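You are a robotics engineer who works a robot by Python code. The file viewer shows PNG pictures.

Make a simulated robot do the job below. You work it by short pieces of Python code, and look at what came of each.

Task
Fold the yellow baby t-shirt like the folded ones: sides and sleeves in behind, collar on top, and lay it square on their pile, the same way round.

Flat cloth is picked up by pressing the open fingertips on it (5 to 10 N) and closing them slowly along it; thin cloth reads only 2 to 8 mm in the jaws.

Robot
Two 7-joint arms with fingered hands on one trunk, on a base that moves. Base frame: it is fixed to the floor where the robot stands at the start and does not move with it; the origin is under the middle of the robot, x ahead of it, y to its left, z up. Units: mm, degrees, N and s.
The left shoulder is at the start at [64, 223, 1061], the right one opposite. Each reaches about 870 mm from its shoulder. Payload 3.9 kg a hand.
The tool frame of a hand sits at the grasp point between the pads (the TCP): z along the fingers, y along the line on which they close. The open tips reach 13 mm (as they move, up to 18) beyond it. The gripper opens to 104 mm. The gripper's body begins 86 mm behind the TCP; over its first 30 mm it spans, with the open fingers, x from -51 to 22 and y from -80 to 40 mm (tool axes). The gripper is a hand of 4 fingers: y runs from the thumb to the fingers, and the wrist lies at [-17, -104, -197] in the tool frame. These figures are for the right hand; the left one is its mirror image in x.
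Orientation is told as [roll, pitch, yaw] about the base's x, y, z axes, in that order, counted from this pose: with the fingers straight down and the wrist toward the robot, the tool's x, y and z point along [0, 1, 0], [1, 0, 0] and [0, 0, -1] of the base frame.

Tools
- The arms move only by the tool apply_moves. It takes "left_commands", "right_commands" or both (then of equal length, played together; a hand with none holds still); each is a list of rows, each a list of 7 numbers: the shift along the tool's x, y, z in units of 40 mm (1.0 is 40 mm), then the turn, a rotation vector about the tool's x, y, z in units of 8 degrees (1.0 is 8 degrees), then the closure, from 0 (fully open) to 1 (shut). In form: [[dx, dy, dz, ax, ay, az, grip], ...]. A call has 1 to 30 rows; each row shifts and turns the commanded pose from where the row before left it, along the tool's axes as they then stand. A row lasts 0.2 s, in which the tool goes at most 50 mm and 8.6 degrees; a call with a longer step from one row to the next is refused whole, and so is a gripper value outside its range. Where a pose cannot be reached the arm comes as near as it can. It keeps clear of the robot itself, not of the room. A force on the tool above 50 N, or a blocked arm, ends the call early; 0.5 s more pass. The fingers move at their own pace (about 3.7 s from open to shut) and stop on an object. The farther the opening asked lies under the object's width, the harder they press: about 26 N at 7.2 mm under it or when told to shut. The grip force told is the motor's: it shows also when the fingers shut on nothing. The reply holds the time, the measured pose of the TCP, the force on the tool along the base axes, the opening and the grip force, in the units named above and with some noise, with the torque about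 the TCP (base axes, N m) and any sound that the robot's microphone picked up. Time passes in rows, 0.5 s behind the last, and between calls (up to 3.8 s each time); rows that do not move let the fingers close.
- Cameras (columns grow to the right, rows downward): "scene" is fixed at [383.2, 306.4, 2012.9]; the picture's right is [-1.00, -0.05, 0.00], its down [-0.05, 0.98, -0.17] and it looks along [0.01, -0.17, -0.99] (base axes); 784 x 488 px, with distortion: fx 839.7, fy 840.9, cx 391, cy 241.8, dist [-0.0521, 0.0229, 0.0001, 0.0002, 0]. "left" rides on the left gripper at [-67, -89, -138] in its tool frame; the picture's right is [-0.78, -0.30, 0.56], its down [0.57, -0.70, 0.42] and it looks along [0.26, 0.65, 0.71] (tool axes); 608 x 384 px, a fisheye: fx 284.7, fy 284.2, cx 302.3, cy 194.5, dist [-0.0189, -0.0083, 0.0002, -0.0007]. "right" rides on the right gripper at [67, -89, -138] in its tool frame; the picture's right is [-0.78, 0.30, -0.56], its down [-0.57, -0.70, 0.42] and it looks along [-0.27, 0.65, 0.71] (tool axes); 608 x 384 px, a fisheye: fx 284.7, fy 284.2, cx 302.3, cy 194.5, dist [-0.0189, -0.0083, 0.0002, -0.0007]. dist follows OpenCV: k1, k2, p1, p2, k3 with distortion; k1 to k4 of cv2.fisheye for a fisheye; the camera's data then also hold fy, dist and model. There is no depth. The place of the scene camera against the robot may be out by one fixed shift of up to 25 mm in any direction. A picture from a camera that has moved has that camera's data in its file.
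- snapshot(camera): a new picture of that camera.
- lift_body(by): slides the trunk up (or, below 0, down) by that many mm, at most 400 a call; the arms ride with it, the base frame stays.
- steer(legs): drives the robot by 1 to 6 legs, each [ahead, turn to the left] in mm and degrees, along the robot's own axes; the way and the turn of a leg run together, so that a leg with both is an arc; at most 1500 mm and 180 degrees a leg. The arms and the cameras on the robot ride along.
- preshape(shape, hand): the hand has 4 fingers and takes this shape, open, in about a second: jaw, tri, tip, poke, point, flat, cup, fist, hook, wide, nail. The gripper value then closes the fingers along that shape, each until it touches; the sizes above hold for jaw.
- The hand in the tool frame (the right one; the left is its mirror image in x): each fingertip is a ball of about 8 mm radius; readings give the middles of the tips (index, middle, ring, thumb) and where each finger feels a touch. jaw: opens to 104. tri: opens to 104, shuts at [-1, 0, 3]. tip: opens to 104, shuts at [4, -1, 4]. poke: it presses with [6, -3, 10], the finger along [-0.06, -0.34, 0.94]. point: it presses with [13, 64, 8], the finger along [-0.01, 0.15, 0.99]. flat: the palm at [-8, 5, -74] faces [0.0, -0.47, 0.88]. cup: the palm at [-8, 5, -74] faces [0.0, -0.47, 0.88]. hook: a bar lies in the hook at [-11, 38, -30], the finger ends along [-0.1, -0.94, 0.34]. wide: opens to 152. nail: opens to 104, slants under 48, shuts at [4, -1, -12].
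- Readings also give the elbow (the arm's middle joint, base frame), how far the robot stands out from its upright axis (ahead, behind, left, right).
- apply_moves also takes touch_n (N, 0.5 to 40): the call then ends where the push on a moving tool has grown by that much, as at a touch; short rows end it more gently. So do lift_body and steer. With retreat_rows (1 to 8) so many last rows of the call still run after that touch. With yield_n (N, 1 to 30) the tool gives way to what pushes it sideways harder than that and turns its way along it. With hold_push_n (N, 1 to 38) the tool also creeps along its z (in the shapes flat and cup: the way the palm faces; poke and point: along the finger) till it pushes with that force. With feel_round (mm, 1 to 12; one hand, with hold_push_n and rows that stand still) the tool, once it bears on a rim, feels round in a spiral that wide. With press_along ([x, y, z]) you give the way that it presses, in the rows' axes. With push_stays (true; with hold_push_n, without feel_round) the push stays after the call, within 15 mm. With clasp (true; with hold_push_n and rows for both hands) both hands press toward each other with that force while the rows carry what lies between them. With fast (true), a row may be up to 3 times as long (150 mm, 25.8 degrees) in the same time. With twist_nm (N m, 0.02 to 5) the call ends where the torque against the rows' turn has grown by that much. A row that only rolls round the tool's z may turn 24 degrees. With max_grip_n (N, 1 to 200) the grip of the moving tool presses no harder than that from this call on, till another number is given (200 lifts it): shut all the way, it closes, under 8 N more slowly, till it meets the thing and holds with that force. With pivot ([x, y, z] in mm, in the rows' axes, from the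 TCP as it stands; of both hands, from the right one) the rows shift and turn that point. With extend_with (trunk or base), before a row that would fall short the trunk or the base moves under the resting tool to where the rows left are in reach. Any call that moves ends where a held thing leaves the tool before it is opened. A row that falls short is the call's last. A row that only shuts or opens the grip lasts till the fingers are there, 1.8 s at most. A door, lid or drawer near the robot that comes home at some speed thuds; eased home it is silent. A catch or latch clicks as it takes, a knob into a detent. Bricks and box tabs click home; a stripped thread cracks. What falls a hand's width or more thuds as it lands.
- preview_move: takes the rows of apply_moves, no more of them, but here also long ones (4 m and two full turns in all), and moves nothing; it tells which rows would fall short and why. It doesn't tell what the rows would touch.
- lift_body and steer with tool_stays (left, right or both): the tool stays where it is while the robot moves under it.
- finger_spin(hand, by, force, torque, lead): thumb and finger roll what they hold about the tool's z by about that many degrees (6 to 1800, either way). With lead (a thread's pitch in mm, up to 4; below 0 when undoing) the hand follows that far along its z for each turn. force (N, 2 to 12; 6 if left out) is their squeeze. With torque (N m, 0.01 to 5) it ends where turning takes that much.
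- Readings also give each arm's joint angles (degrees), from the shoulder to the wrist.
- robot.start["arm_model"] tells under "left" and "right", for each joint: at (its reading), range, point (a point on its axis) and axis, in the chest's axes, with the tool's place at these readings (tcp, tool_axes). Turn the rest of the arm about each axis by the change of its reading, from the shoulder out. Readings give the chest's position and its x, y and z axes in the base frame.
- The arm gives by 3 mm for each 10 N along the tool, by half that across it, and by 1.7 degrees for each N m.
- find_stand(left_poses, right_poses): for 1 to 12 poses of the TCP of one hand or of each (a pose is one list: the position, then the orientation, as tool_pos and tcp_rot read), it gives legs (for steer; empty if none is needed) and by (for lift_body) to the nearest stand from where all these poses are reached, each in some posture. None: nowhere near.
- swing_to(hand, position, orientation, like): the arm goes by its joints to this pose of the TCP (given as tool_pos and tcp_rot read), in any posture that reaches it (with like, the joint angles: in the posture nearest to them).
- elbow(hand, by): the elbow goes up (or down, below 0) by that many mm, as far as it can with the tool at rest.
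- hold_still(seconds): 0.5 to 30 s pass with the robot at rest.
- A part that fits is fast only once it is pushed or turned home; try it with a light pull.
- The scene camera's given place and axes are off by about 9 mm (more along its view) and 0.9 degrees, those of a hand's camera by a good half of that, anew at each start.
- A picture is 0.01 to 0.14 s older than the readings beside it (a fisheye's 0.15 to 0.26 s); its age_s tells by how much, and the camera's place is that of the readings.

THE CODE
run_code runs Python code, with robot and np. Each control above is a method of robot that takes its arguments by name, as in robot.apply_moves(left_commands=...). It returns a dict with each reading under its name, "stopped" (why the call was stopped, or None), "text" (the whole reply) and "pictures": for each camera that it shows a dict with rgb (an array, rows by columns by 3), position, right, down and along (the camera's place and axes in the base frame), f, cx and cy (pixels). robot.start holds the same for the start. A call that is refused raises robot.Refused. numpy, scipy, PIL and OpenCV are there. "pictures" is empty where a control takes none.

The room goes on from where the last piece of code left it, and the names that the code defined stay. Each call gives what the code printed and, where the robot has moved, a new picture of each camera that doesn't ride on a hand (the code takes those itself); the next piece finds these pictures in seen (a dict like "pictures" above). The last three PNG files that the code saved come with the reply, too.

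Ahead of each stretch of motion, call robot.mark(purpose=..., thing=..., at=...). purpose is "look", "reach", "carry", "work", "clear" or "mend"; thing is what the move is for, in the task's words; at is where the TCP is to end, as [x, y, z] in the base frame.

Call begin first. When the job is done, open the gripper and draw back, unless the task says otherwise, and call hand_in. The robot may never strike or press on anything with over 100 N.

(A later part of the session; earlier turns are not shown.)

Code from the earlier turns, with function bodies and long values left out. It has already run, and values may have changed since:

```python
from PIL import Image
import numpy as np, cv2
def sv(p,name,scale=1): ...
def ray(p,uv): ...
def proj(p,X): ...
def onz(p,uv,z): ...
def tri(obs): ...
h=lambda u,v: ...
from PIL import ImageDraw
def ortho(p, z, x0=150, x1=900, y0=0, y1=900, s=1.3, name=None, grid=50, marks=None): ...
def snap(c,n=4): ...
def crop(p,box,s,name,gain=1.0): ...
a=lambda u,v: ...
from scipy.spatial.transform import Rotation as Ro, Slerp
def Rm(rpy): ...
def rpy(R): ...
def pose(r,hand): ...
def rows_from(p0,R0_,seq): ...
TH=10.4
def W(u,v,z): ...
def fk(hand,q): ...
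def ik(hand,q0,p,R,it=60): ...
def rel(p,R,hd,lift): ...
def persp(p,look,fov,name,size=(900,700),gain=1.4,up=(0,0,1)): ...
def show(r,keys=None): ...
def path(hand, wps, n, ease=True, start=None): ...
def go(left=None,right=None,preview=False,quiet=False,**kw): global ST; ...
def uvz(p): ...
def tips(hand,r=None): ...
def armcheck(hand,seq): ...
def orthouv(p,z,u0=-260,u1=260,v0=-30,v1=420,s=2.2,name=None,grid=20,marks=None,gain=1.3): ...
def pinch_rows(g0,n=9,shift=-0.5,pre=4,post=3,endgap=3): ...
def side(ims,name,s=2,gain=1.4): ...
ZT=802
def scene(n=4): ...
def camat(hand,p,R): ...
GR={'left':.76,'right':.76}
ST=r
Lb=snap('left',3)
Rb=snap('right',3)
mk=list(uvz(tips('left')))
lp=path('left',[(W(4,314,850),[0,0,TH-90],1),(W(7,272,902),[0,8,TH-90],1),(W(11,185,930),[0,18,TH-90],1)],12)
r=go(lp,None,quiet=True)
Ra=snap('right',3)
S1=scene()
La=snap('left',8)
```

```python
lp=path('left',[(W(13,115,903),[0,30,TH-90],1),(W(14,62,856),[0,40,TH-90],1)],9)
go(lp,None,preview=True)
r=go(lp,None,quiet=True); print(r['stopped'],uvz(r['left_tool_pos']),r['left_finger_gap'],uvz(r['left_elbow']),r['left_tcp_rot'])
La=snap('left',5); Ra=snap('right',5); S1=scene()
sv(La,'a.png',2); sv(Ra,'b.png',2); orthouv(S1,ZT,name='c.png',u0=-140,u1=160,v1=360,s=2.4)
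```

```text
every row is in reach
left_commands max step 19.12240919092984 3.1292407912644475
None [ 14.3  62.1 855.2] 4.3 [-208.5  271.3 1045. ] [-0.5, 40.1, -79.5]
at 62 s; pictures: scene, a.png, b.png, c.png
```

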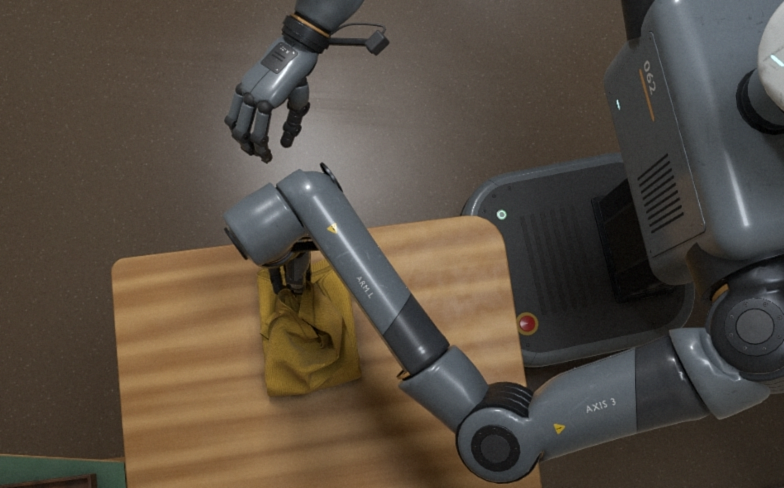

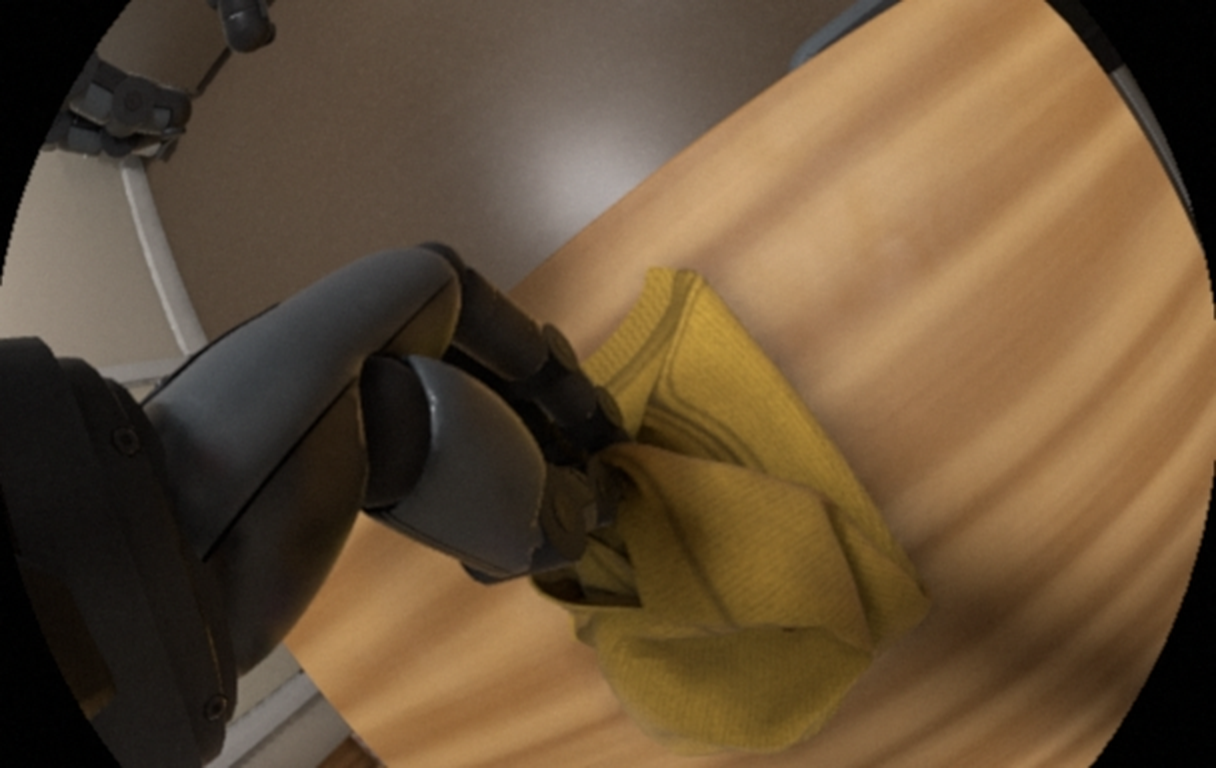

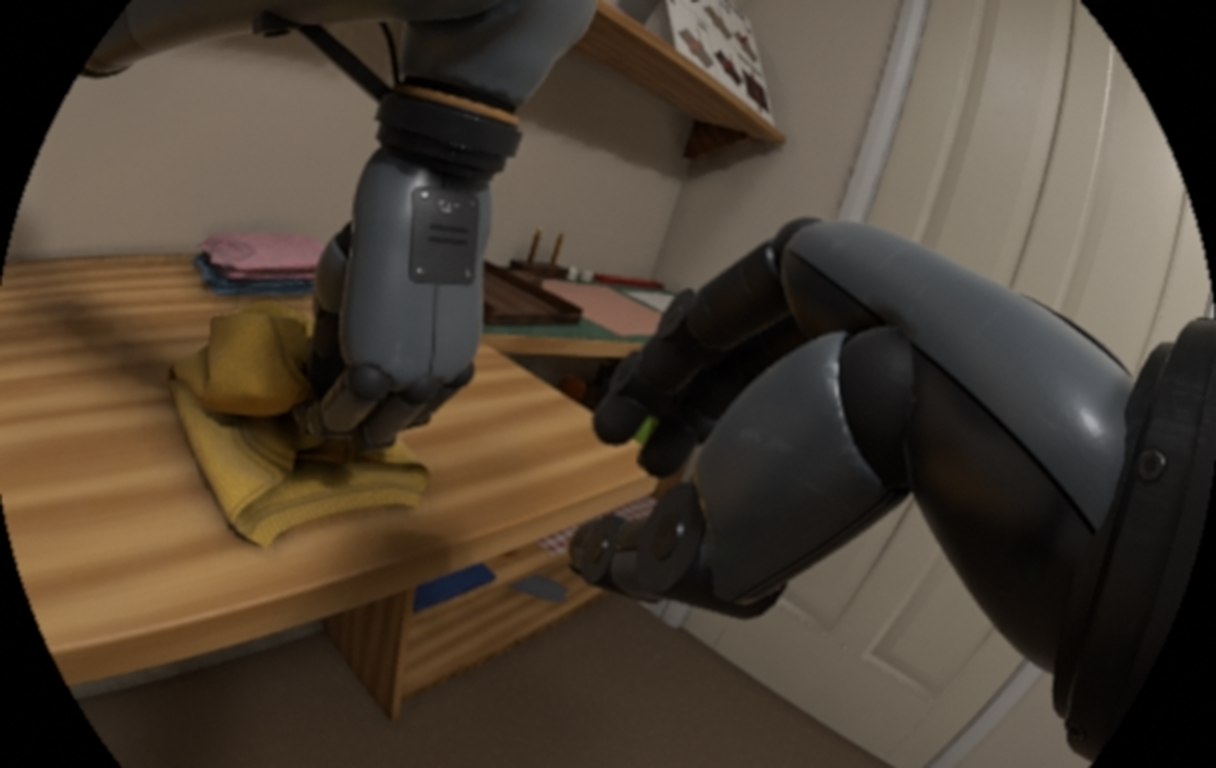

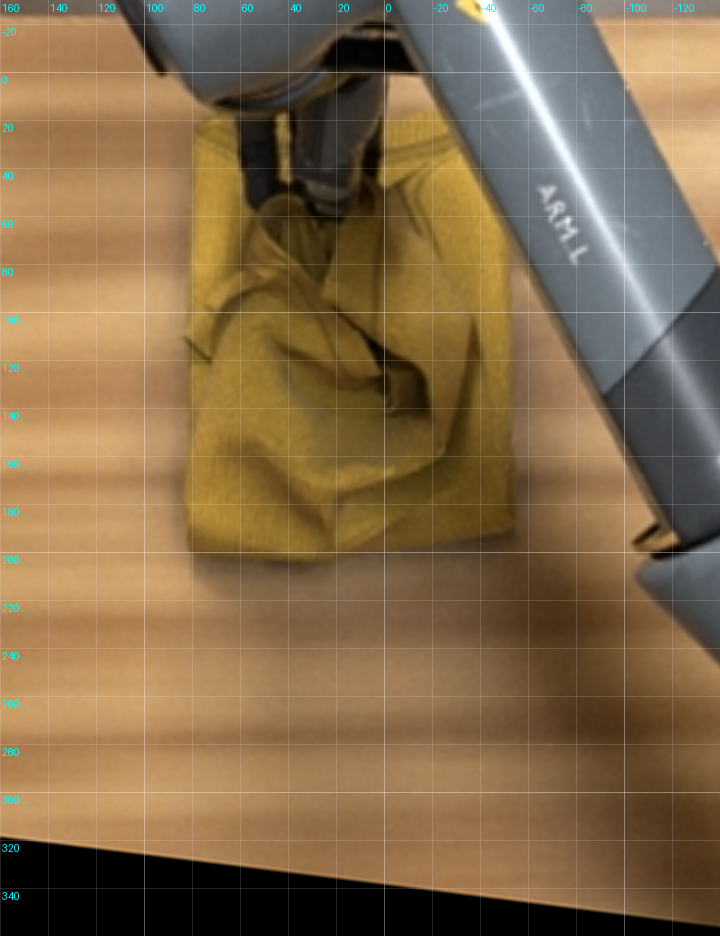

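```python
robot.mark(purpose='mend',thing='hem of the yellow baby t-shirt, bunched in a one-hand fold',at=[float(x) for x in W(3,325,826)])
lp=path('left',[(W(13,115,912),[0,28,TH-90],1),(W(11,190,936),[0,14,TH-90],1),(W(7,275,900),[0,0,TH-90],1),(W(4,312,852),[0,-8,TH-90],1),(W(3,322,828),[0,-10,TH-90],1)],24)
go(lp,None,preview=True); armcheck('left',lp[5::6])
r=go(lp,None,quiet=True); print(r['stopped'],uvz(r['left_tool_pos']),r['left_finger_gap'],uvz(r['left_elbow']),r['left_tcp_rot'])
La=snap('left',5); Ra=snap('right',5); S1=scene()
sv(La,'a.png',2); crop(Ra,(40,90,240,290),5,'b.png',1.3); orthouv(S1,ZT,name='c.png',u0=-140,u1=160,v1=360,s=2.4)
```

```text
every row is in reach
left_commands max step 18.255366312283687 3.0750828376153447
0 tcp [516.5 224.2 907.5] elbow [ 239.4  397.7 1050.4] wrist [ 534.3  221.6 1129.9] err 0.0 [  55.8   34.5  -45.8   96.6   70.  -100.   -32.8]
1 tcp [497.2 315.4 935.2] elbow [ 174.2  456.3 1047.4] wrist [ 502.7  377.7 1149.4] err 0.1 [ 44.9  47.6 -27.8  99.9  85.4 -96.4 -46.6]
2 tcp [477.  400.3 887.9] elbow [ 126.1  473.  1030.3] wrist [ 473.   514.2 1079.8] err 0.1 [ 34.2  51.7 -17.2  88.3  96.7 -93.5 -67.1]
3 tcp [467.8 433.3 828. ] elbow [ 123.3  464.8 1014.5] wrist [ 459.5  571.  1003.4] err 0.0 [ 31.8  48.9 -15.7  74.8  99.9 -93.2 -81.2]
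None [  3.5 322.6 828.2] 4.3 [-329.9  413.3 1012.1] [0.2, -9.9, -79.9]
at 67 s; pictures: scene, a.png, b.png, c.png
```

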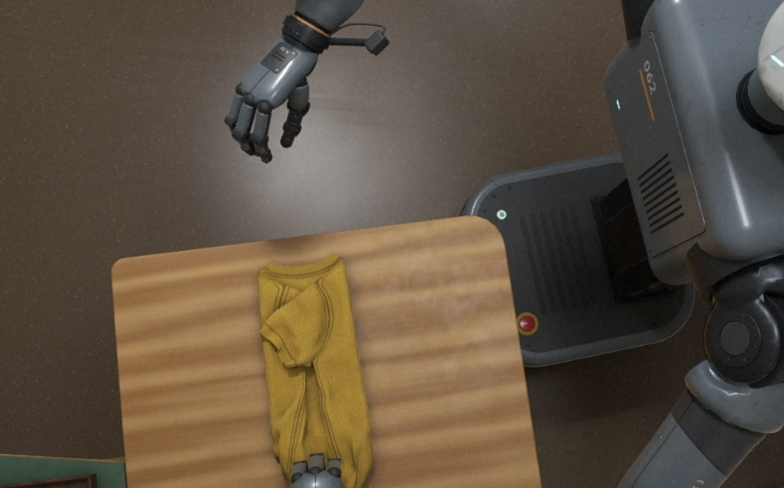

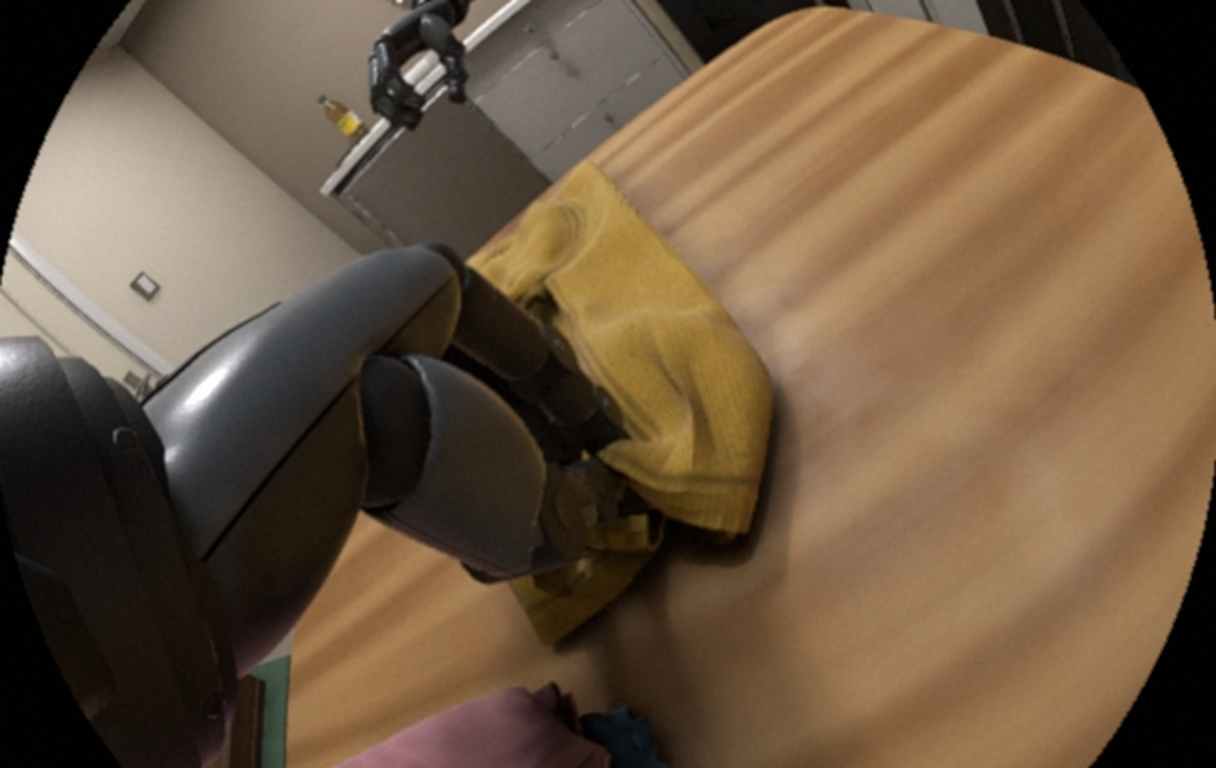

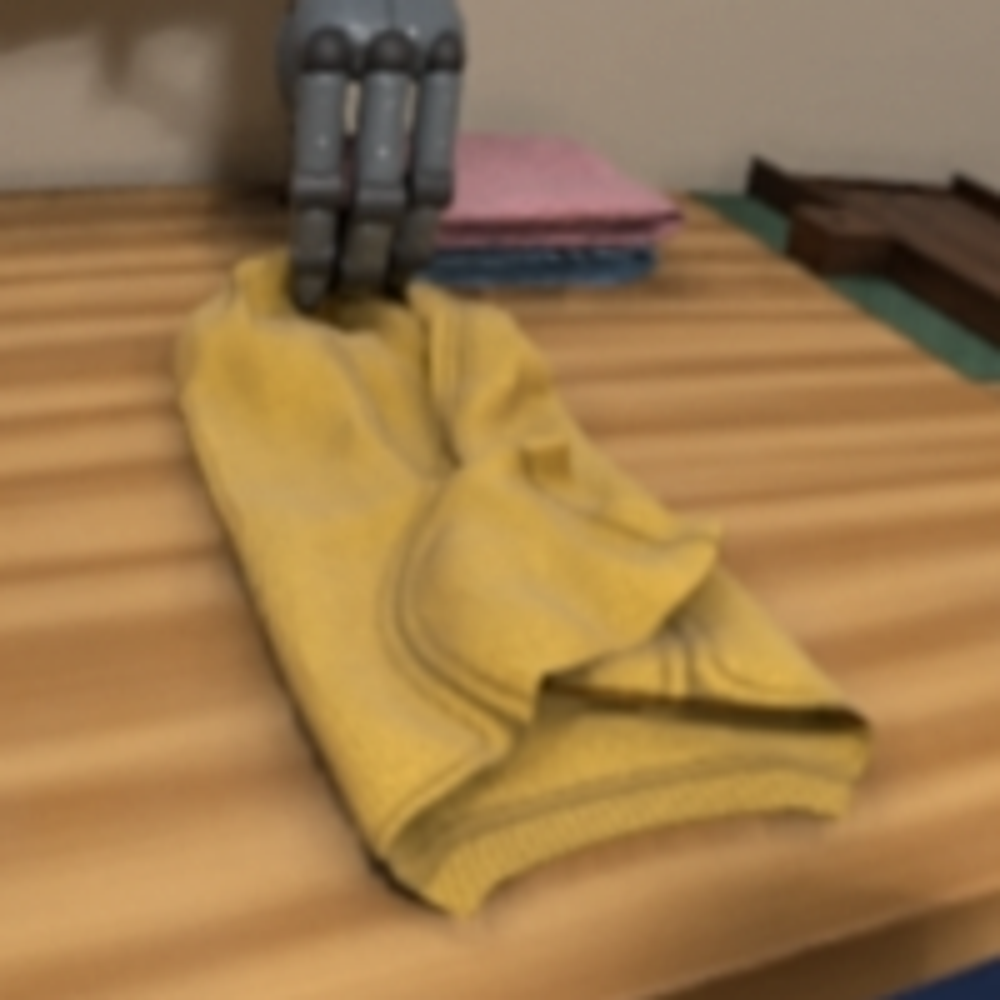

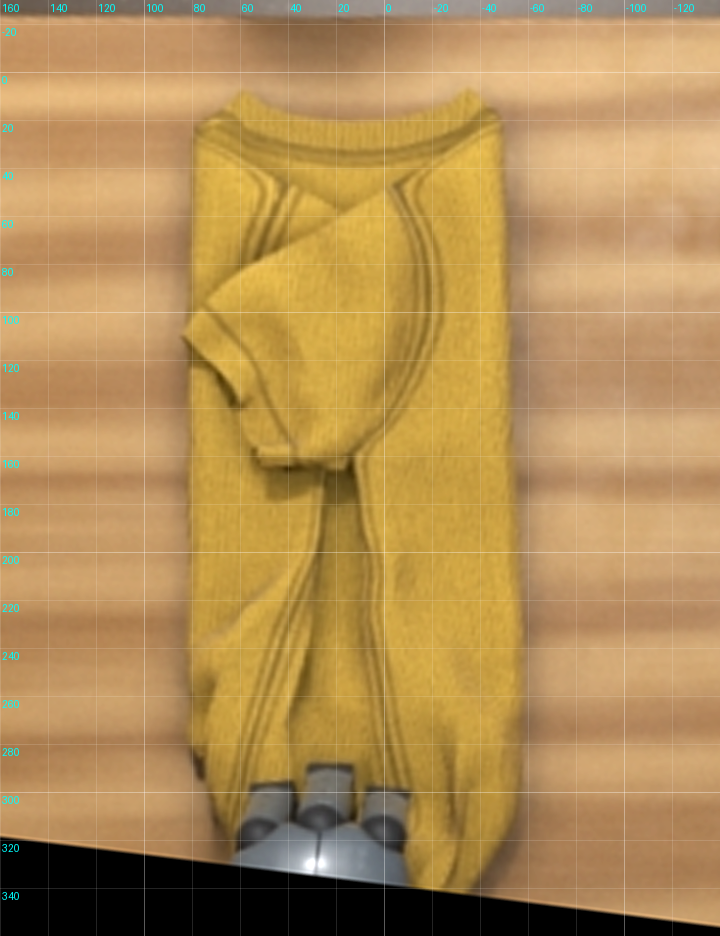

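```python
lp=path('left',[(W(3,334,821),[0,-6,TH-90],1)],3)
for g in (0.93,0.86,0.79,0.72,0.72):
    lp.append((W(3,334,821+(1-g)*10),Rm([0,-6*g,TH-90]),g))
GR['left']=.72
lp+=path('left',[(W(5,330,865),[0,0,TH-90],.74),(W(20,285,895),[0,0,TH-90],.76)],7,start=lp[-1][:2])
r=go(lp,None,quiet=True); print(r['stopped'],uvz(r['left_tool_pos']),r['left_finger_gap'],uvz(r['left_elbow']),r['left_tcp_rot'])
La=snap('left',5); Ra=snap('right',5); S1=scene()
sv(La,'a.png',2); crop(Ra,(40,90,240,290),5,'b.png',1.3); orthouv(La,ZT+5,name='c.png',u0=-100,u1=140,v0=120,v1=420,s=3.5)
```

```text
None [ 20.4 284.1 895.6] 24.8 [-309.4  413.7 1033.1] [-0.2, -0.1, -79.3]
at 70 s; pictures: scene, a.png, b.png, c.png
```

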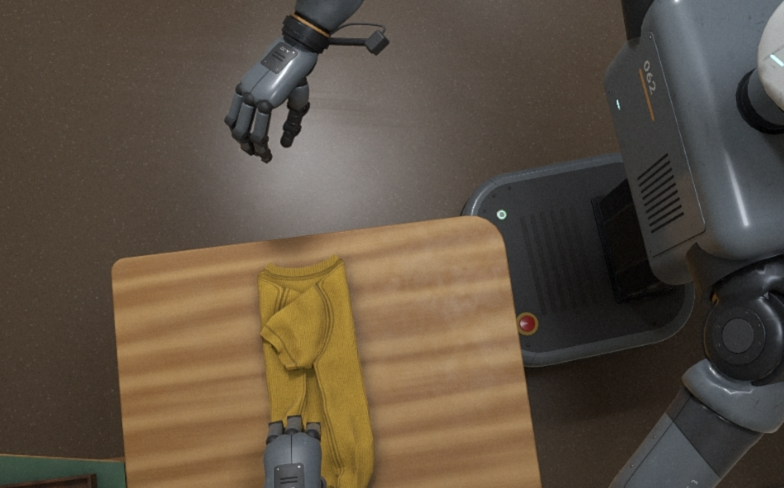

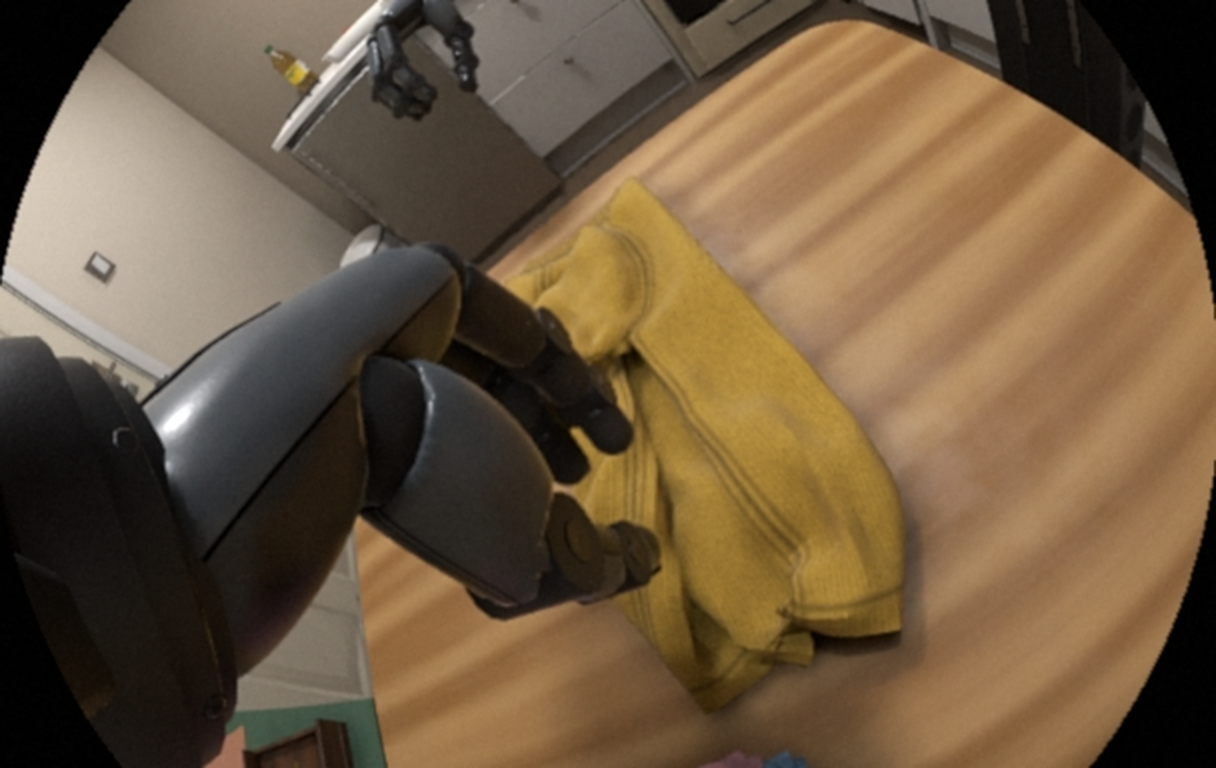

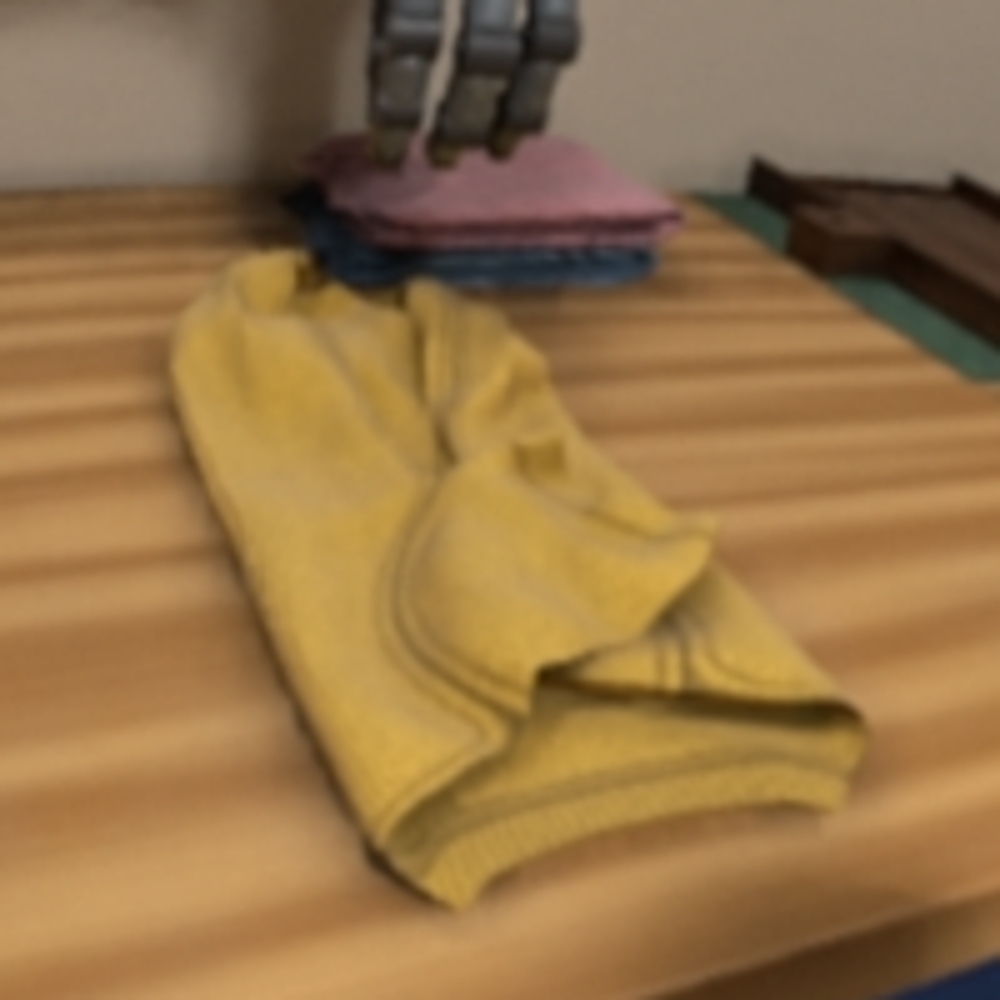

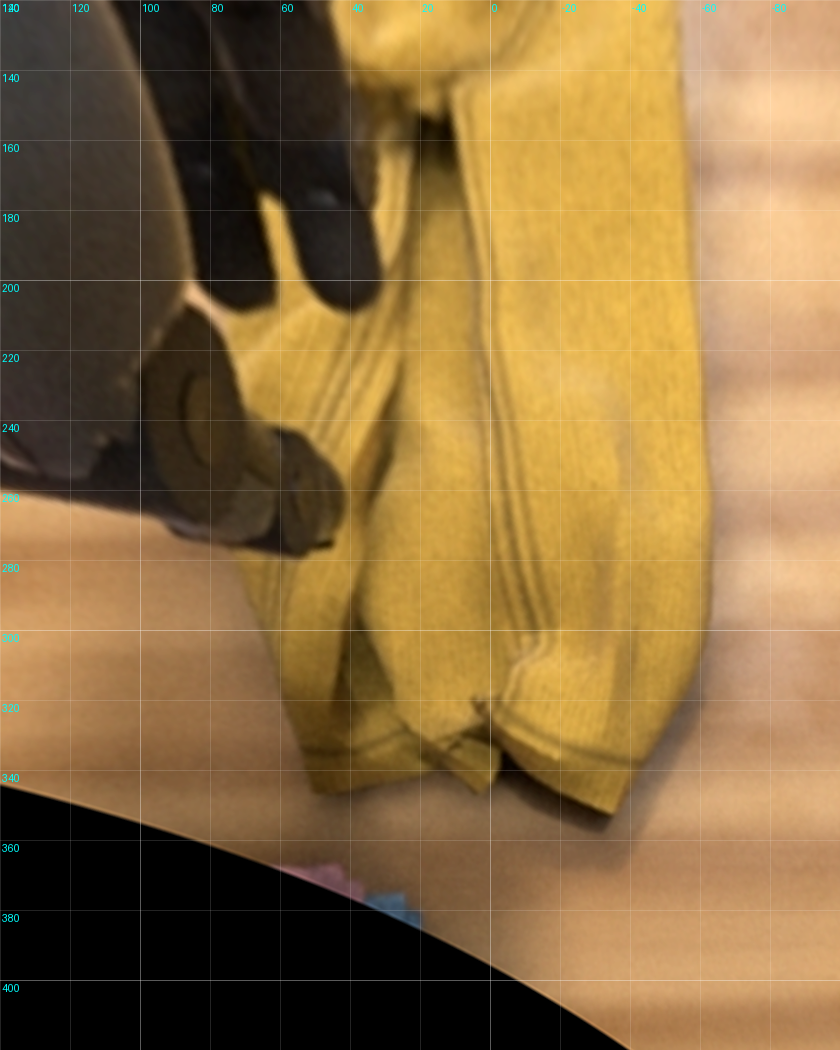

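```python
def O3(ro,pi,ya): return Rm([ro,pi,TH+ya])
def test(Ls,Rs,dh=0,lift=0,n=3,arms=False):
    out={}
    for hand,seq in (('left',Ls),('right',Rs)):
        s=[(*rel(W(*p),O3(*o),dh,lift),.8) for p,o in seq]
        out[hand+'_commands']=rows_from(*pose(ST,hand),s)
    t=robot.preview_move(**out)['text'].split('\n')
    print('   ',[x[:170] for x in t if 'fingertips' not in x])
    if arms:
        C=np.array(ST['chest position']); A=np.array(ST['chest axes']).T; Z=Ro.from_euler('z',dh,degrees=True).as_matrix()
        for hand,seq in (('left',Ls),('right',Rs)):
            q=ST[hand+'_joint angles']; pp,RR=pose(ST,hand)
            for p,o in seq:
                p1,R1_=rel(W(*p),O3(*o),dh,lift)
                for pk,Rk,_ in path(hand,[(p1,R1_,0)],5,start=(pp,RR)): q,e,pts=ik(hand,q,A.T@(pk-C),A.T@Rk)
                pp,RR=p1,R1_
                f=lambda x:uvz(Z@(C+A@x)+np.array([0,0,lift])).round()
                print('      ',hand,p,o,'elbow',f(pts[3]),'wrist',f(pts[5]),'err %.0f'%e,q.round())
for dh in (0,8,15):
    print('dh',dh)
    print('  hem fix')
    for ly,ry in ((-90,35),(-60,45),(-45,50)):
        test([((55,325,880),(0,0,ly)),((55,325,818),(0,0,ly)),((125,325,830),(0,0,ly))],[((-45,200,900),(0,0,ry)),((-42,330,818),(0,0,ry)),((-55,330,820),(0,0,ry))],dh)
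    print('  collar over, pick, carry')
    Ls=[((62,150,900),(0,0,-90)),((62,40,818),(0,0,-90)),((62,120,960),(0,-15,-90)),((62,270,840),(0,-25,-90)),((62,280,825),(0,0,-90)),((62,200,990),(0,-20,-90)),((130,400,1030),(0,-40,-30)),((175,500,1030),(0,-45,12)),((40,500,870),(0,-20,12))]
    Rs=[((-40,0,900),(0,0,20)),((-36,40,818),(0,0,20)),((-36,120,960),(0,0,20)),((-36,270,840),(0,0,20)),((-36,280,825),(0,0,20)),((-36,200,990),(0,0,20)),((85,310,1030),(0,-25,45)),((175,398,1030),(0,-35,60)),((40,398,870),(0,-20,65))]
    test(Ls,Rs,dh,arms=(dh==15))
```

```text
dh 0
  hem fix
    ['left hand would fall short: row 3 (row 3: the arm is stretched; short by 20.0 mm and 0.0 degrees; the last pose is in reach with the trunk moved by -150.0 mm; with extend']
    ['every row is in reach']
    ['every row is in reach']
  collar over, pick, carry
    ['right hand would fall short: row 8, 9 (row 8: joint 7 at its end (1 is at the shoulder); short by 81.0 mm and 12.0 degrees; no clear posture reaches the last pose from he']
dh 8
  hem fix
    ['left hand would fall short: row 3 (row 3: the arm is stretched; short by 50.0 mm and 0.0 degrees; no clear posture reaches the last pose from here; it does with the base ']
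    ['every row is in reach']
    ['every row is in reach']
  collar over, pick, carry
    ['left hand would fall short: row 4 (row 4: the arm is stretched; short by 10.0 mm and 1.0 degrees; another posture of the arm reaches the last pose; with extend_with the r', 'right hand would fall short: row 8, 9 (row 8: joint 7 at its end (1 is at the shoulder); short by 57.0 mm and 8.0 degrees; another posture of the arm reaches the last pos']
dh 15
  hem fix
    ['left hand would fall short: row 2, 3 (row 2: the arm is stretched; short by 24.0 mm and 0.0 degrees; no clear posture reaches the last pose from here; it does with the ba']
    ['left hand would fall short: row 3 (row 3: the arm is stretched; short by 19.0 mm and 0.0 degrees; the last pose is in reach with the trunk moved by -100.0 mm; with extend']
    ['every row is in reach']
  collar over, pick, carry
    ['left hand would fall short: row 4, 5 (row 4: the arm is stretched; short by 59.0 mm and 3.0 degrees; another posture of the arm reaches the last pose; with extend_with th', 'right hand would fall short: row 8, 9 (row 8: joint 7 at its end (1 is at the shoulder); short by 38.0 mm and 6.0 degrees; another posture of the arm reaches the last pos']
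       left (62, 150, 900) (0, 0, -90) elbow [-269.  311. 1068.] wrist [  79.  254. 1096.] err 0 [ 65.  16. -37.  59.  85. -89. -65.]
       left (62, 40, 818) (0, 0, -90) elbow [-260.  238. 1050.] wrist [  79.  144. 1015.] err 0 [ 65.   1. -44.  47.  80. -76. -66.]
       left (62, 120, 960) (0, -15, -90) elbow [-268.  312. 1071.] wrist [  79.  272. 1123.] err 0 [ 65.  15. -29.  60.  94. -90. -64.]
       left (62, 270, 840) (0, -25, -90) elbow [-267.  320. 1081.] wrist [ 51. 439. 985.] err 22 [  72.   15.  -16.   13.   90.  -97. -104.]
       left (62, 280, 825) (0, 0, -90) elbow [-245.  279. 1114.] wrist [  79.  385. 1021.] err 0 [ 76.  11. -38.  15.  89. -88. -98.]
       left (62, 200, 990) (0, -20, -90) elbow [-442.    9. 1392.] wrist [-281. -249. 1564.] err 1085 [ 168.  -13.   12.    4.  162. -113. -170.]
       left (130, 400, 1030) (0, -40, -30) elbow [-368.  124.  939.] wrist [-120.   96.  691.] err 865 [  38.  -21. -111.    4.   70.  -18. -170.]
       left (175, 500, 1030) (0, -45, 12) elbow [-338.  427. 1253.] wrist [ -37.  472. 1095.] err 0 [ 101.   54. -135.   60.  -52.  -22. -170.]
       left (40, 500, 870) (0, -20, 12) elbow [-374.  453. 1253.] wrist [-125.  482. 1019.] err 0 [ 100.   62. -143.   77.  -59.  -12. -168.]
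       right (-40, 0, 900) (0, 0, 20) elbow [-149. -363. 1240.] wrist [-132.  -52. 1097.] err 0 [  87.   79.  -92.  128. -125.   59. -100.]
       right (-36, 40, 818) (0, 0, 20) elbow [-110. -307. 1191.] wrist [-128.  -12. 1015.] err 0 [  80.   64.  -95.  118. -137.   60.  -90.]
       right (-36, 120, 960) (0, 0, 20) elbow [-104. -261. 1247.] wrist [-128.   68. 1157.] err 0 [  94.   58.  -85.  112. -116.   70.  -99.]
       right (-36, 270, 840) (0, 0, 20) elbow [-104.  -99. 1164.] wrist [-128.  218. 1037.] err 0 [  88.   22.  -89.   78. -126.   66.  -96.]
       right (-36, 280, 825) (0, 0, 20) elbow [-109.  -88. 1154.] wrist [-128.  228. 1022.] err 0 [  86.   19.  -89.   74. -127.   65.  -96.]
       right (-36, 200, 990) (0, 0, 20) elbow [ -96. -187. 1247.] wrist [-128.  148. 1187.] err 0 [  97.   44.  -81.   98. -113.   75. -101.]
       right (85, 310, 1030) (0, -25, 45) elbow [ -93. -160. 1222.] wrist [ -29.  172. 1164.] err 0 [  94.   37.  -80.   77. -127.   39. -124.]
       right (175, 398, 1030) (0, -35, 60) elbow [-145.  -27. 1134.] wrist [ 105.  206. 1139.] err 236 [  82.    3.  -39.   12.  -75.   22. -170.]
       right (40, 398, 870) (0, -20, 65) elbow [-124.  -70. 1113.] wrist [ -15.  241. 1019.] err 33 [  80.   13.  -85.   44.  -90.   17. -170.]
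at 70 s; pictures: scene
```

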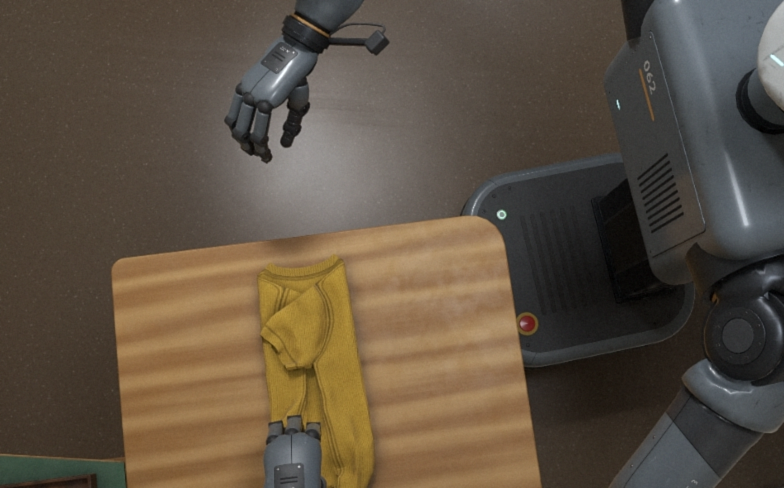

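```python
Ra=snap('right',8)
im=Image.fromarray(np.clip(Ra['rgb']*1.8,0,255).astype(np.uint8)).resize((1216,768),Image.BICUBIC); d=ImageDraw.Draw(im)
for (u,v) in ((240,15),(200,60),(240,520),(0,270),(0,540),(-250,15)):
    q=proj(Ra,[W(u,v,z) for z in np.linspace(0,770,20)])*2+.5
    q=[tuple(x) for x in q if x[0]>-1000]
    if len(q)>1: d.line(q,fill=(255,0,0)); d.text(q[0],str((u,v)),fill=(0,255,255))
im.save('a.png')
crop(La,(380,0,608,140),5,'b.png',1.8)
```

```text
at 70 s; pictures: a.png, b.png
```

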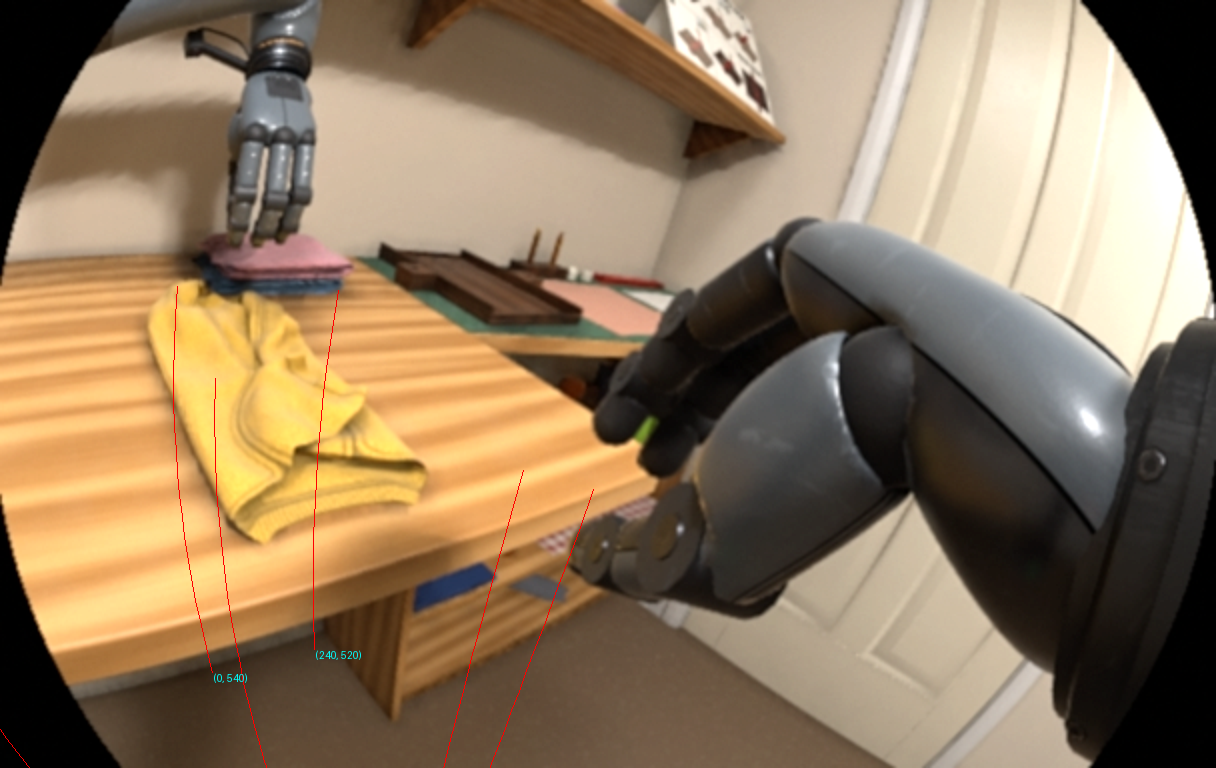

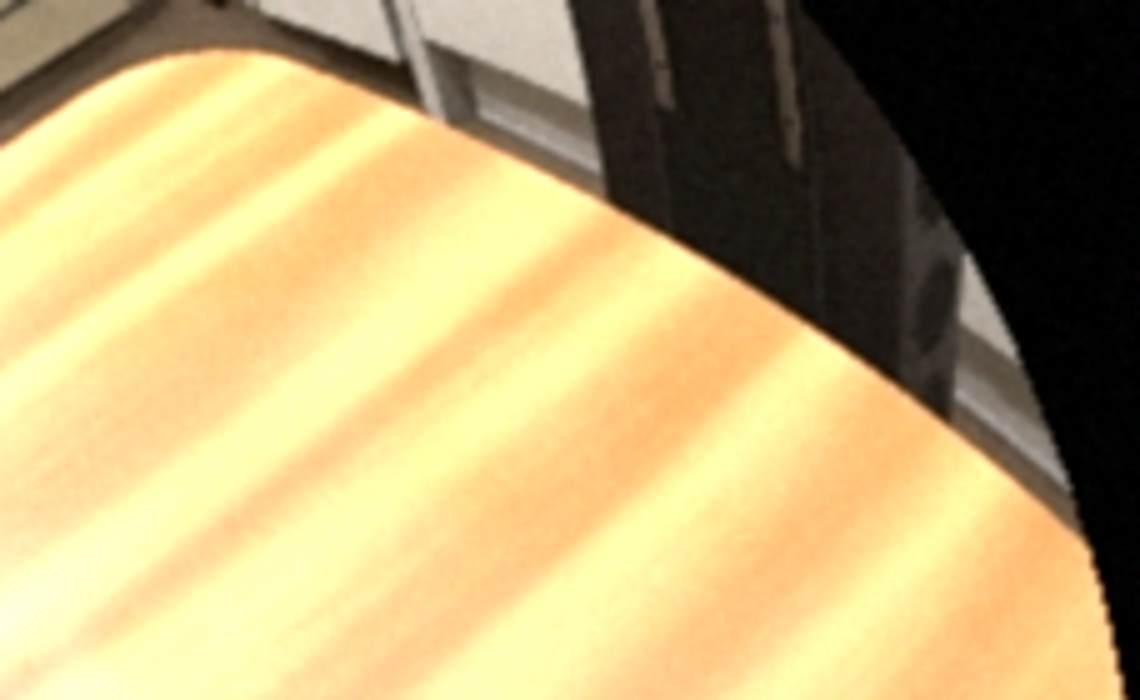

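```python
q=[30,48,-26,93,39,-66,27]
print(fk('left',q)[0],fk('right',q)[0],fk('right',q)[2][3])
def chest(dh,fw,lift=0):
    hd=np.radians(14.6+dh/2); C=np.array([fw*np.cos(hd),fw*np.sin(hd),1157+lift]); A=Ro.from_euler('z',14.6+dh,degrees=True).as_matrix(); return C,A
def chain(hand,q,seq,C,A,n=8,pr=True):
    x,Q,_,_=fk(hand,q); pp,RR=C+A@x,A@Q; qs=[]
    for p,o in seq:
        p1,R1_=W(*p),O3(*o); worst=0
        for pk,Rk,_ in path(hand,[(p1,R1_,0)],n,start=(pp,RR)):
            q,e,pts=ik(hand,q,A.T@(pk-C),A.T@Rk); worst=max(worst,e)
        pp,RR=p1,R1_; qs.append(q)
        f=lambda x:uvz(C+A@x).round()
        if pr: print('  ',hand,p,o,'elbow',f(pts[3]),'wrist',f(pts[5]),'err %.0f'%worst,q.round())
    return qs
C,A=chest(8,110)
Ls=[((20,284,895),(0,0,-90)),((52,322,818),(0,0,-90)),((110,322,850),(0,0,-90)),((22,322,830),(0,0,-90)),((62,40,818),(0,0,-90)),((62,120,960),(0,-15,-90)),((62,270,840),(0,-25,-90)),((62,280,825),(0,0,-90)),((62,200,990),(0,-20,-90)),((130,400,1030),(0,-45,-30)),((175,500,1030),(0,-45,12)),((40,500,870),(0,-20,12))]
Rs=[((-60,150,940),(0,0,15)),((-37,328,818),(0,0,15)),((-36,40,818),(0,0,15)),((-36,120,960),(0,0,15)),((-36,270,840),(0,0,15)),((-36,280,825),(0,0,15)),((-36,200,990),(0,0,15)),((85,310,1030),(0,-25,50)),((175,398,1030),(0,-35,70)),((40,398,870),(0,-15,85))]
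_=chain('left',ST['left_joint angles'],Ls,C,A); qs=chain('right',[40,55,-26,93,39,-66,27],Rs,C,A)
```

```text
[ 670.2  306.9 -294.9] [ 670.2 -307.2 -295.2] [ 230.9 -414.5 -155. ]
   left (20, 284, 895) (0, 0, -90) elbow [-299.  459. 1009.] wrist [  37.  389. 1092.] err 0 [ 28.  50. -18. 109.  94. -94. -57.]
   left (52, 322, 818) (0, 0, -90) elbow [-283.  444.  998.] wrist [  69.  426. 1015.] err 0 [ 30.  46. -23.  92.  90. -91. -71.]
   left (110, 322, 850) (0, 0, -90) elbow [-225.  423. 1022.] wrist [ 127.  426. 1047.] err 0 [ 43.  41. -26.  78.  90. -94. -73.]
   left (22, 322, 830) (0, 0, -90) elbow [-312.  456.  998.] wrist [  39.  426. 1027.] err 0 [ 25.  50. -20. 101.  92. -91. -68.]
   left (62, 40, 818) (0, 0, -90) elbow [-210.  340.  963.] wrist [  79.  144. 1015.] err 0 [ 40.  23. -44.  99.  71. -79. -42.]
   left (62, 120, 960) (0, -15, -90) elbow [-224.  390.  986.] wrist [  79.  272. 1123.] err 0 [ 39.  32. -22. 106.  93. -88. -44.]
   left (62, 270, 840) (0, -25, -90) elbow [-272.  411.  968.] wrist [ 79. 448. 974.] err 0 [ 29.  36. -12.  82. 103. -95. -77.]
   left (62, 280, 825) (0, 0, -90) elbow [-270.  424.  984.] wrist [  79.  385. 1022.] err 0 [ 31.  41. -23.  94.  85. -91. -66.]
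   left (62, 200, 990) (0, -20, -90) elbow [-240.  415.  997.] wrist [  79.  365. 1139.] err 0 [ 37.  37. -11. 102. 104. -95. -50.]
   left (130, 400, 1030) (0, -45, -30) elbow [-349.  420.  945.] wrist [ -46.  521. 1095.] err 0 [ 13.  37.  14. 109.  86. -57. -35.]
   left (175, 500, 1030) (0, -45, 12) elbow [-310.  356.  912.] wrist [ -37.  472. 1095.] err 0 [ 17.  22.   9. 108.  18. -44.   4.]
   left (40, 500, 870) (0, -20, 12) elbow [-425.  351.  894.] wrist [-125.  482. 1019.] err 0 [ -4.  24.  10. 118.  26. -59.   2.]
   right (-60, 150, 940) (0, 0, 15) elbow [ -42. -203. 1023.] wrist [-157.  107. 1137.] err 2 [  56.   25.  -71.  133.   26. -113.   95.]
   right (-37, 328, 818) (0, 0, 15) elbow [ -84.  -61. 1023.] wrist [-134.  285. 1015.] err 0 [ 64.  -4. -83.  82.  24. -89.  97.]
   right (-36, 40, 818) (0, 0, 15) elbow [ -79. -347. 1036.] wrist [-133.   -3. 1015.] err 0 [ 46.  52. -87. 138.   9. -88.  98.]
   right (-36, 120, 960) (0, 0, 15) elbow [ -26. -244. 1063.] wrist [-133.   77. 1157.] err 0 [  61.   35.  -69.  138.   34. -109.   97.]
   right (-36, 270, 840) (0, 0, 15) elbow [ -50. -113. 1036.] wrist [-133.  227. 1037.] err 0 [ 65.   9. -84. 100.  26. -94. 101.]
   right (-36, 280, 825) (0, 0, 15) elbow [ -55. -104. 1033.] wrist [-133.  237. 1022.] err 0 [ 65.   7. -86.  96.  26. -92. 102.]
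   right (-36, 200, 990) (0, 0, 15) elbow [ -21. -157. 1077.] wrist [-133.  157. 1186.] err 0 [  69.   20.  -66.  123.   38. -112.   96.]
   right (85, 310, 1030) (0, -25, 50) elbow [ -10. -181. 1105.] wrist [ -17.  163. 1164.] err 0 [ 73.  27. -70. 105.  23. -58.  67.]
   right (175, 398, 1030) (0, -35, 70) elbow [ -15. -117. 1140.] wrist [ 123.  206. 1131.] err 0 [ 83.  17. -79.  68.  45. -14.  43.]
   right (40, 398, 870) (0, -15, 85) elbow [ -29.  -75. 1161.] wrist [  43.  245. 1033.] err 0 [  92.   10. -101.   74.   70.  -12.   32.]
at 70 s; pictures: none, as the robot has not moved
```

```python
print(ST['right_joint angles'])
C1,A1=chest(8,110); C0=np.array(ST['chest position']); A0=np.array(ST['chest axes']).T
pt,Rt=W(-50,240,925),O3(0,0,15)
pb=C0+A0@A1.T@(pt-C1); Rb_=A0@A1.T@Rt
q,e,pts=ik('right',[85,35,-85,110,50,-75,85],A0.T@(pb-C0),A0.T@Rb_); print(uvz(pb),rpy(Rb_),q,e,uvz(C0+A0@pts[3]))
robot.mark(purpose='mend',thing='rumpled hem corners of the yellow baby t-shirt',at=[float(x) for x in W(-37,328,818)])
r=robot.swing_to(hand='right',position=[float(x) for x in pb],orientation=[float(x) for x in rpy(Rb_)],like=[float(x) for x in q]); ST=r; show(r)
```

```text
[71.6, 87.7, -92.5, 109.8, -141.0, -12.9, -109.1]
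[-128.8  169.2  925.6] [ 0.   0.  17.4] [ 85.8  19.7 -85.6 116.3  46.9 -94.1 112.9] 0.019450622545922426 [-141.3 -198.7 1152.8]
time: 75.3
left_tool_pos: [491.8, 399.3, 895.8]
left_tcp_rot: [-0.1, -0.2, -79.4]
left_ft_force: [0.1, -0.1, 0.0]
left_wrist_torque: [0.01, 0.0, 0.0]
left_finger_gap: 24.8
left_grasp_force: 0.1
left_shape: jaw
left_fingertips: [[-9.2, 19.4, 4.6], [10.5, 21.0, 4.3], [30.9, 21.0, 0.5], [-0.2, -20.6, 2.9]]
left_joint angles: [38.1, 50.4, -18.9, 86.3, 94.5, -94.7, -65.5]
left_elbow: [143.1, 468.9, 1034.0]
right_tool_pos: [366.3, 259.0, 925.7]
right_tcp_rot: [0.2, 0.0, 17.4]
right_ft_force: [-0.2, 0.3, 0.0]
right_wrist_torque: [-0.03, -0.04, -0.02]
right_finger_gap: 24.8
right_grasp_force: 0.0
right_shape: jaw
right_fingertips: [[9.6, 19.7, 5.0], [-11.0, 19.9, 3.6], [-30.7, 21.3, 0.4], [-0.4, -19.9, 1.9]]
right_joint angles: [89.4, 20.9, -87.2, 117.1, 49.6, -91.7, 114.9]
right_elbow: [421.0, -104.0, 1168.9]
robot x, y, heading: [-4.8, 0.7, 14.6]
stands out: [650.0, 240.0, 490.0, 290.0]
chest position: [-0.2, -0.2, 1154.2]
at 75 s; pictures: scene
```

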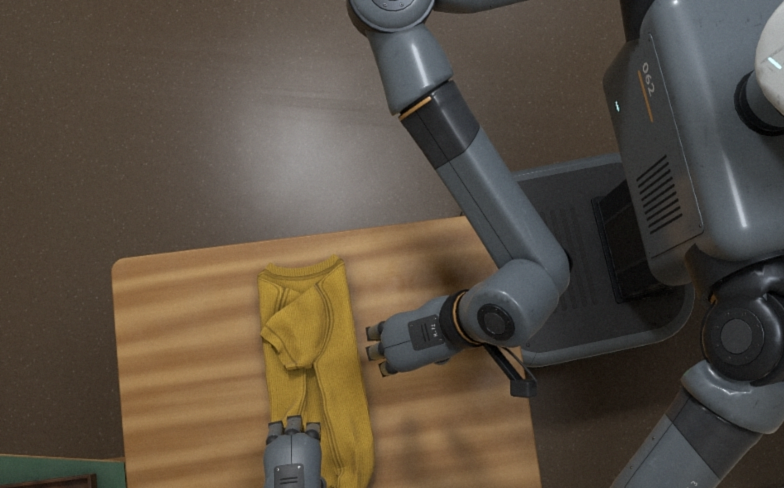

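```python
r=robot.steer(legs=[[110,8]],tool_stays='left'); ST=r; show(r)
print(uvz(r['left_tool_pos']),uvz(r['right_tool_pos']),uvz(r['left_elbow']),uvz(r['right_elbow']))
La=snap('left',5); Ra=snap('right',6); S1=scene()
sv(Ra,'a.png',2); sv(La,'b.png',2)
```

```text
time: 81.0
left_tool_pos: [490.9, 405.2, 895.0]
left_tcp_rot: [-0.5, -0.4, -78.8]
left_ft_force: [5.5, 7.7, -0.7]
left_wrist_torque: [-0.42, 0.31, 0.17]
left_finger_gap: 24.1
left_grasp_force: 0.0
left_shape: jaw
left_fingertips: [[-8.7, 21.2, 4.4], [10.5, 21.0, 4.3], [30.9, 21.0, 0.5], [0.1, -21.9, 3.1]]
left_touch: [[-17.1, 39.2, -60.9], -, -, -]
left_joint angles: [29.5, 51.1, -18.9, 107.7, 95.8, -93.2, -57.3]
left_elbow: [145.1, 516.9, 1011.1]
right_tool_pos: [427.7, 343.4, 925.0]
right_tcp_rot: [0.0, -0.3, 25.3]
right_ft_force: [-5.7, -7.8, 0.6]
right_wrist_torque: [0.24, -0.2, -0.31]
right_finger_gap: 24.8
right_grasp_force: 0.0
right_shape: jaw
right_fingertips: [[9.6, 19.7, 5.0], [-10.8, 19.1, 3.2], [-30.7, 21.3, 0.4], [-0.4, -19.9, 1.9]]
right_touch: [-, [-6.2, 54.1, -29.9], -, -]
right_joint angles: [89.2, 20.5, -87.3, 117.3, 49.2, -92.6, 115.5]
right_elbow: [535.9, -5.1, 1166.9]
robot x, y, heading: [105.9, 36.0, 23.0]
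stands out: [590.0, 240.0, 510.0, 290.0]
chest position: [104.6, 35.5, 1154.0]
[ 20.6 290.2 895. ] [-52.7 240.9 925. ] [-299.3  462.5 1011.1] [  -9.2 -121.4 1166.9]
at 81 s; pictures: scene, a.png, b.png
```

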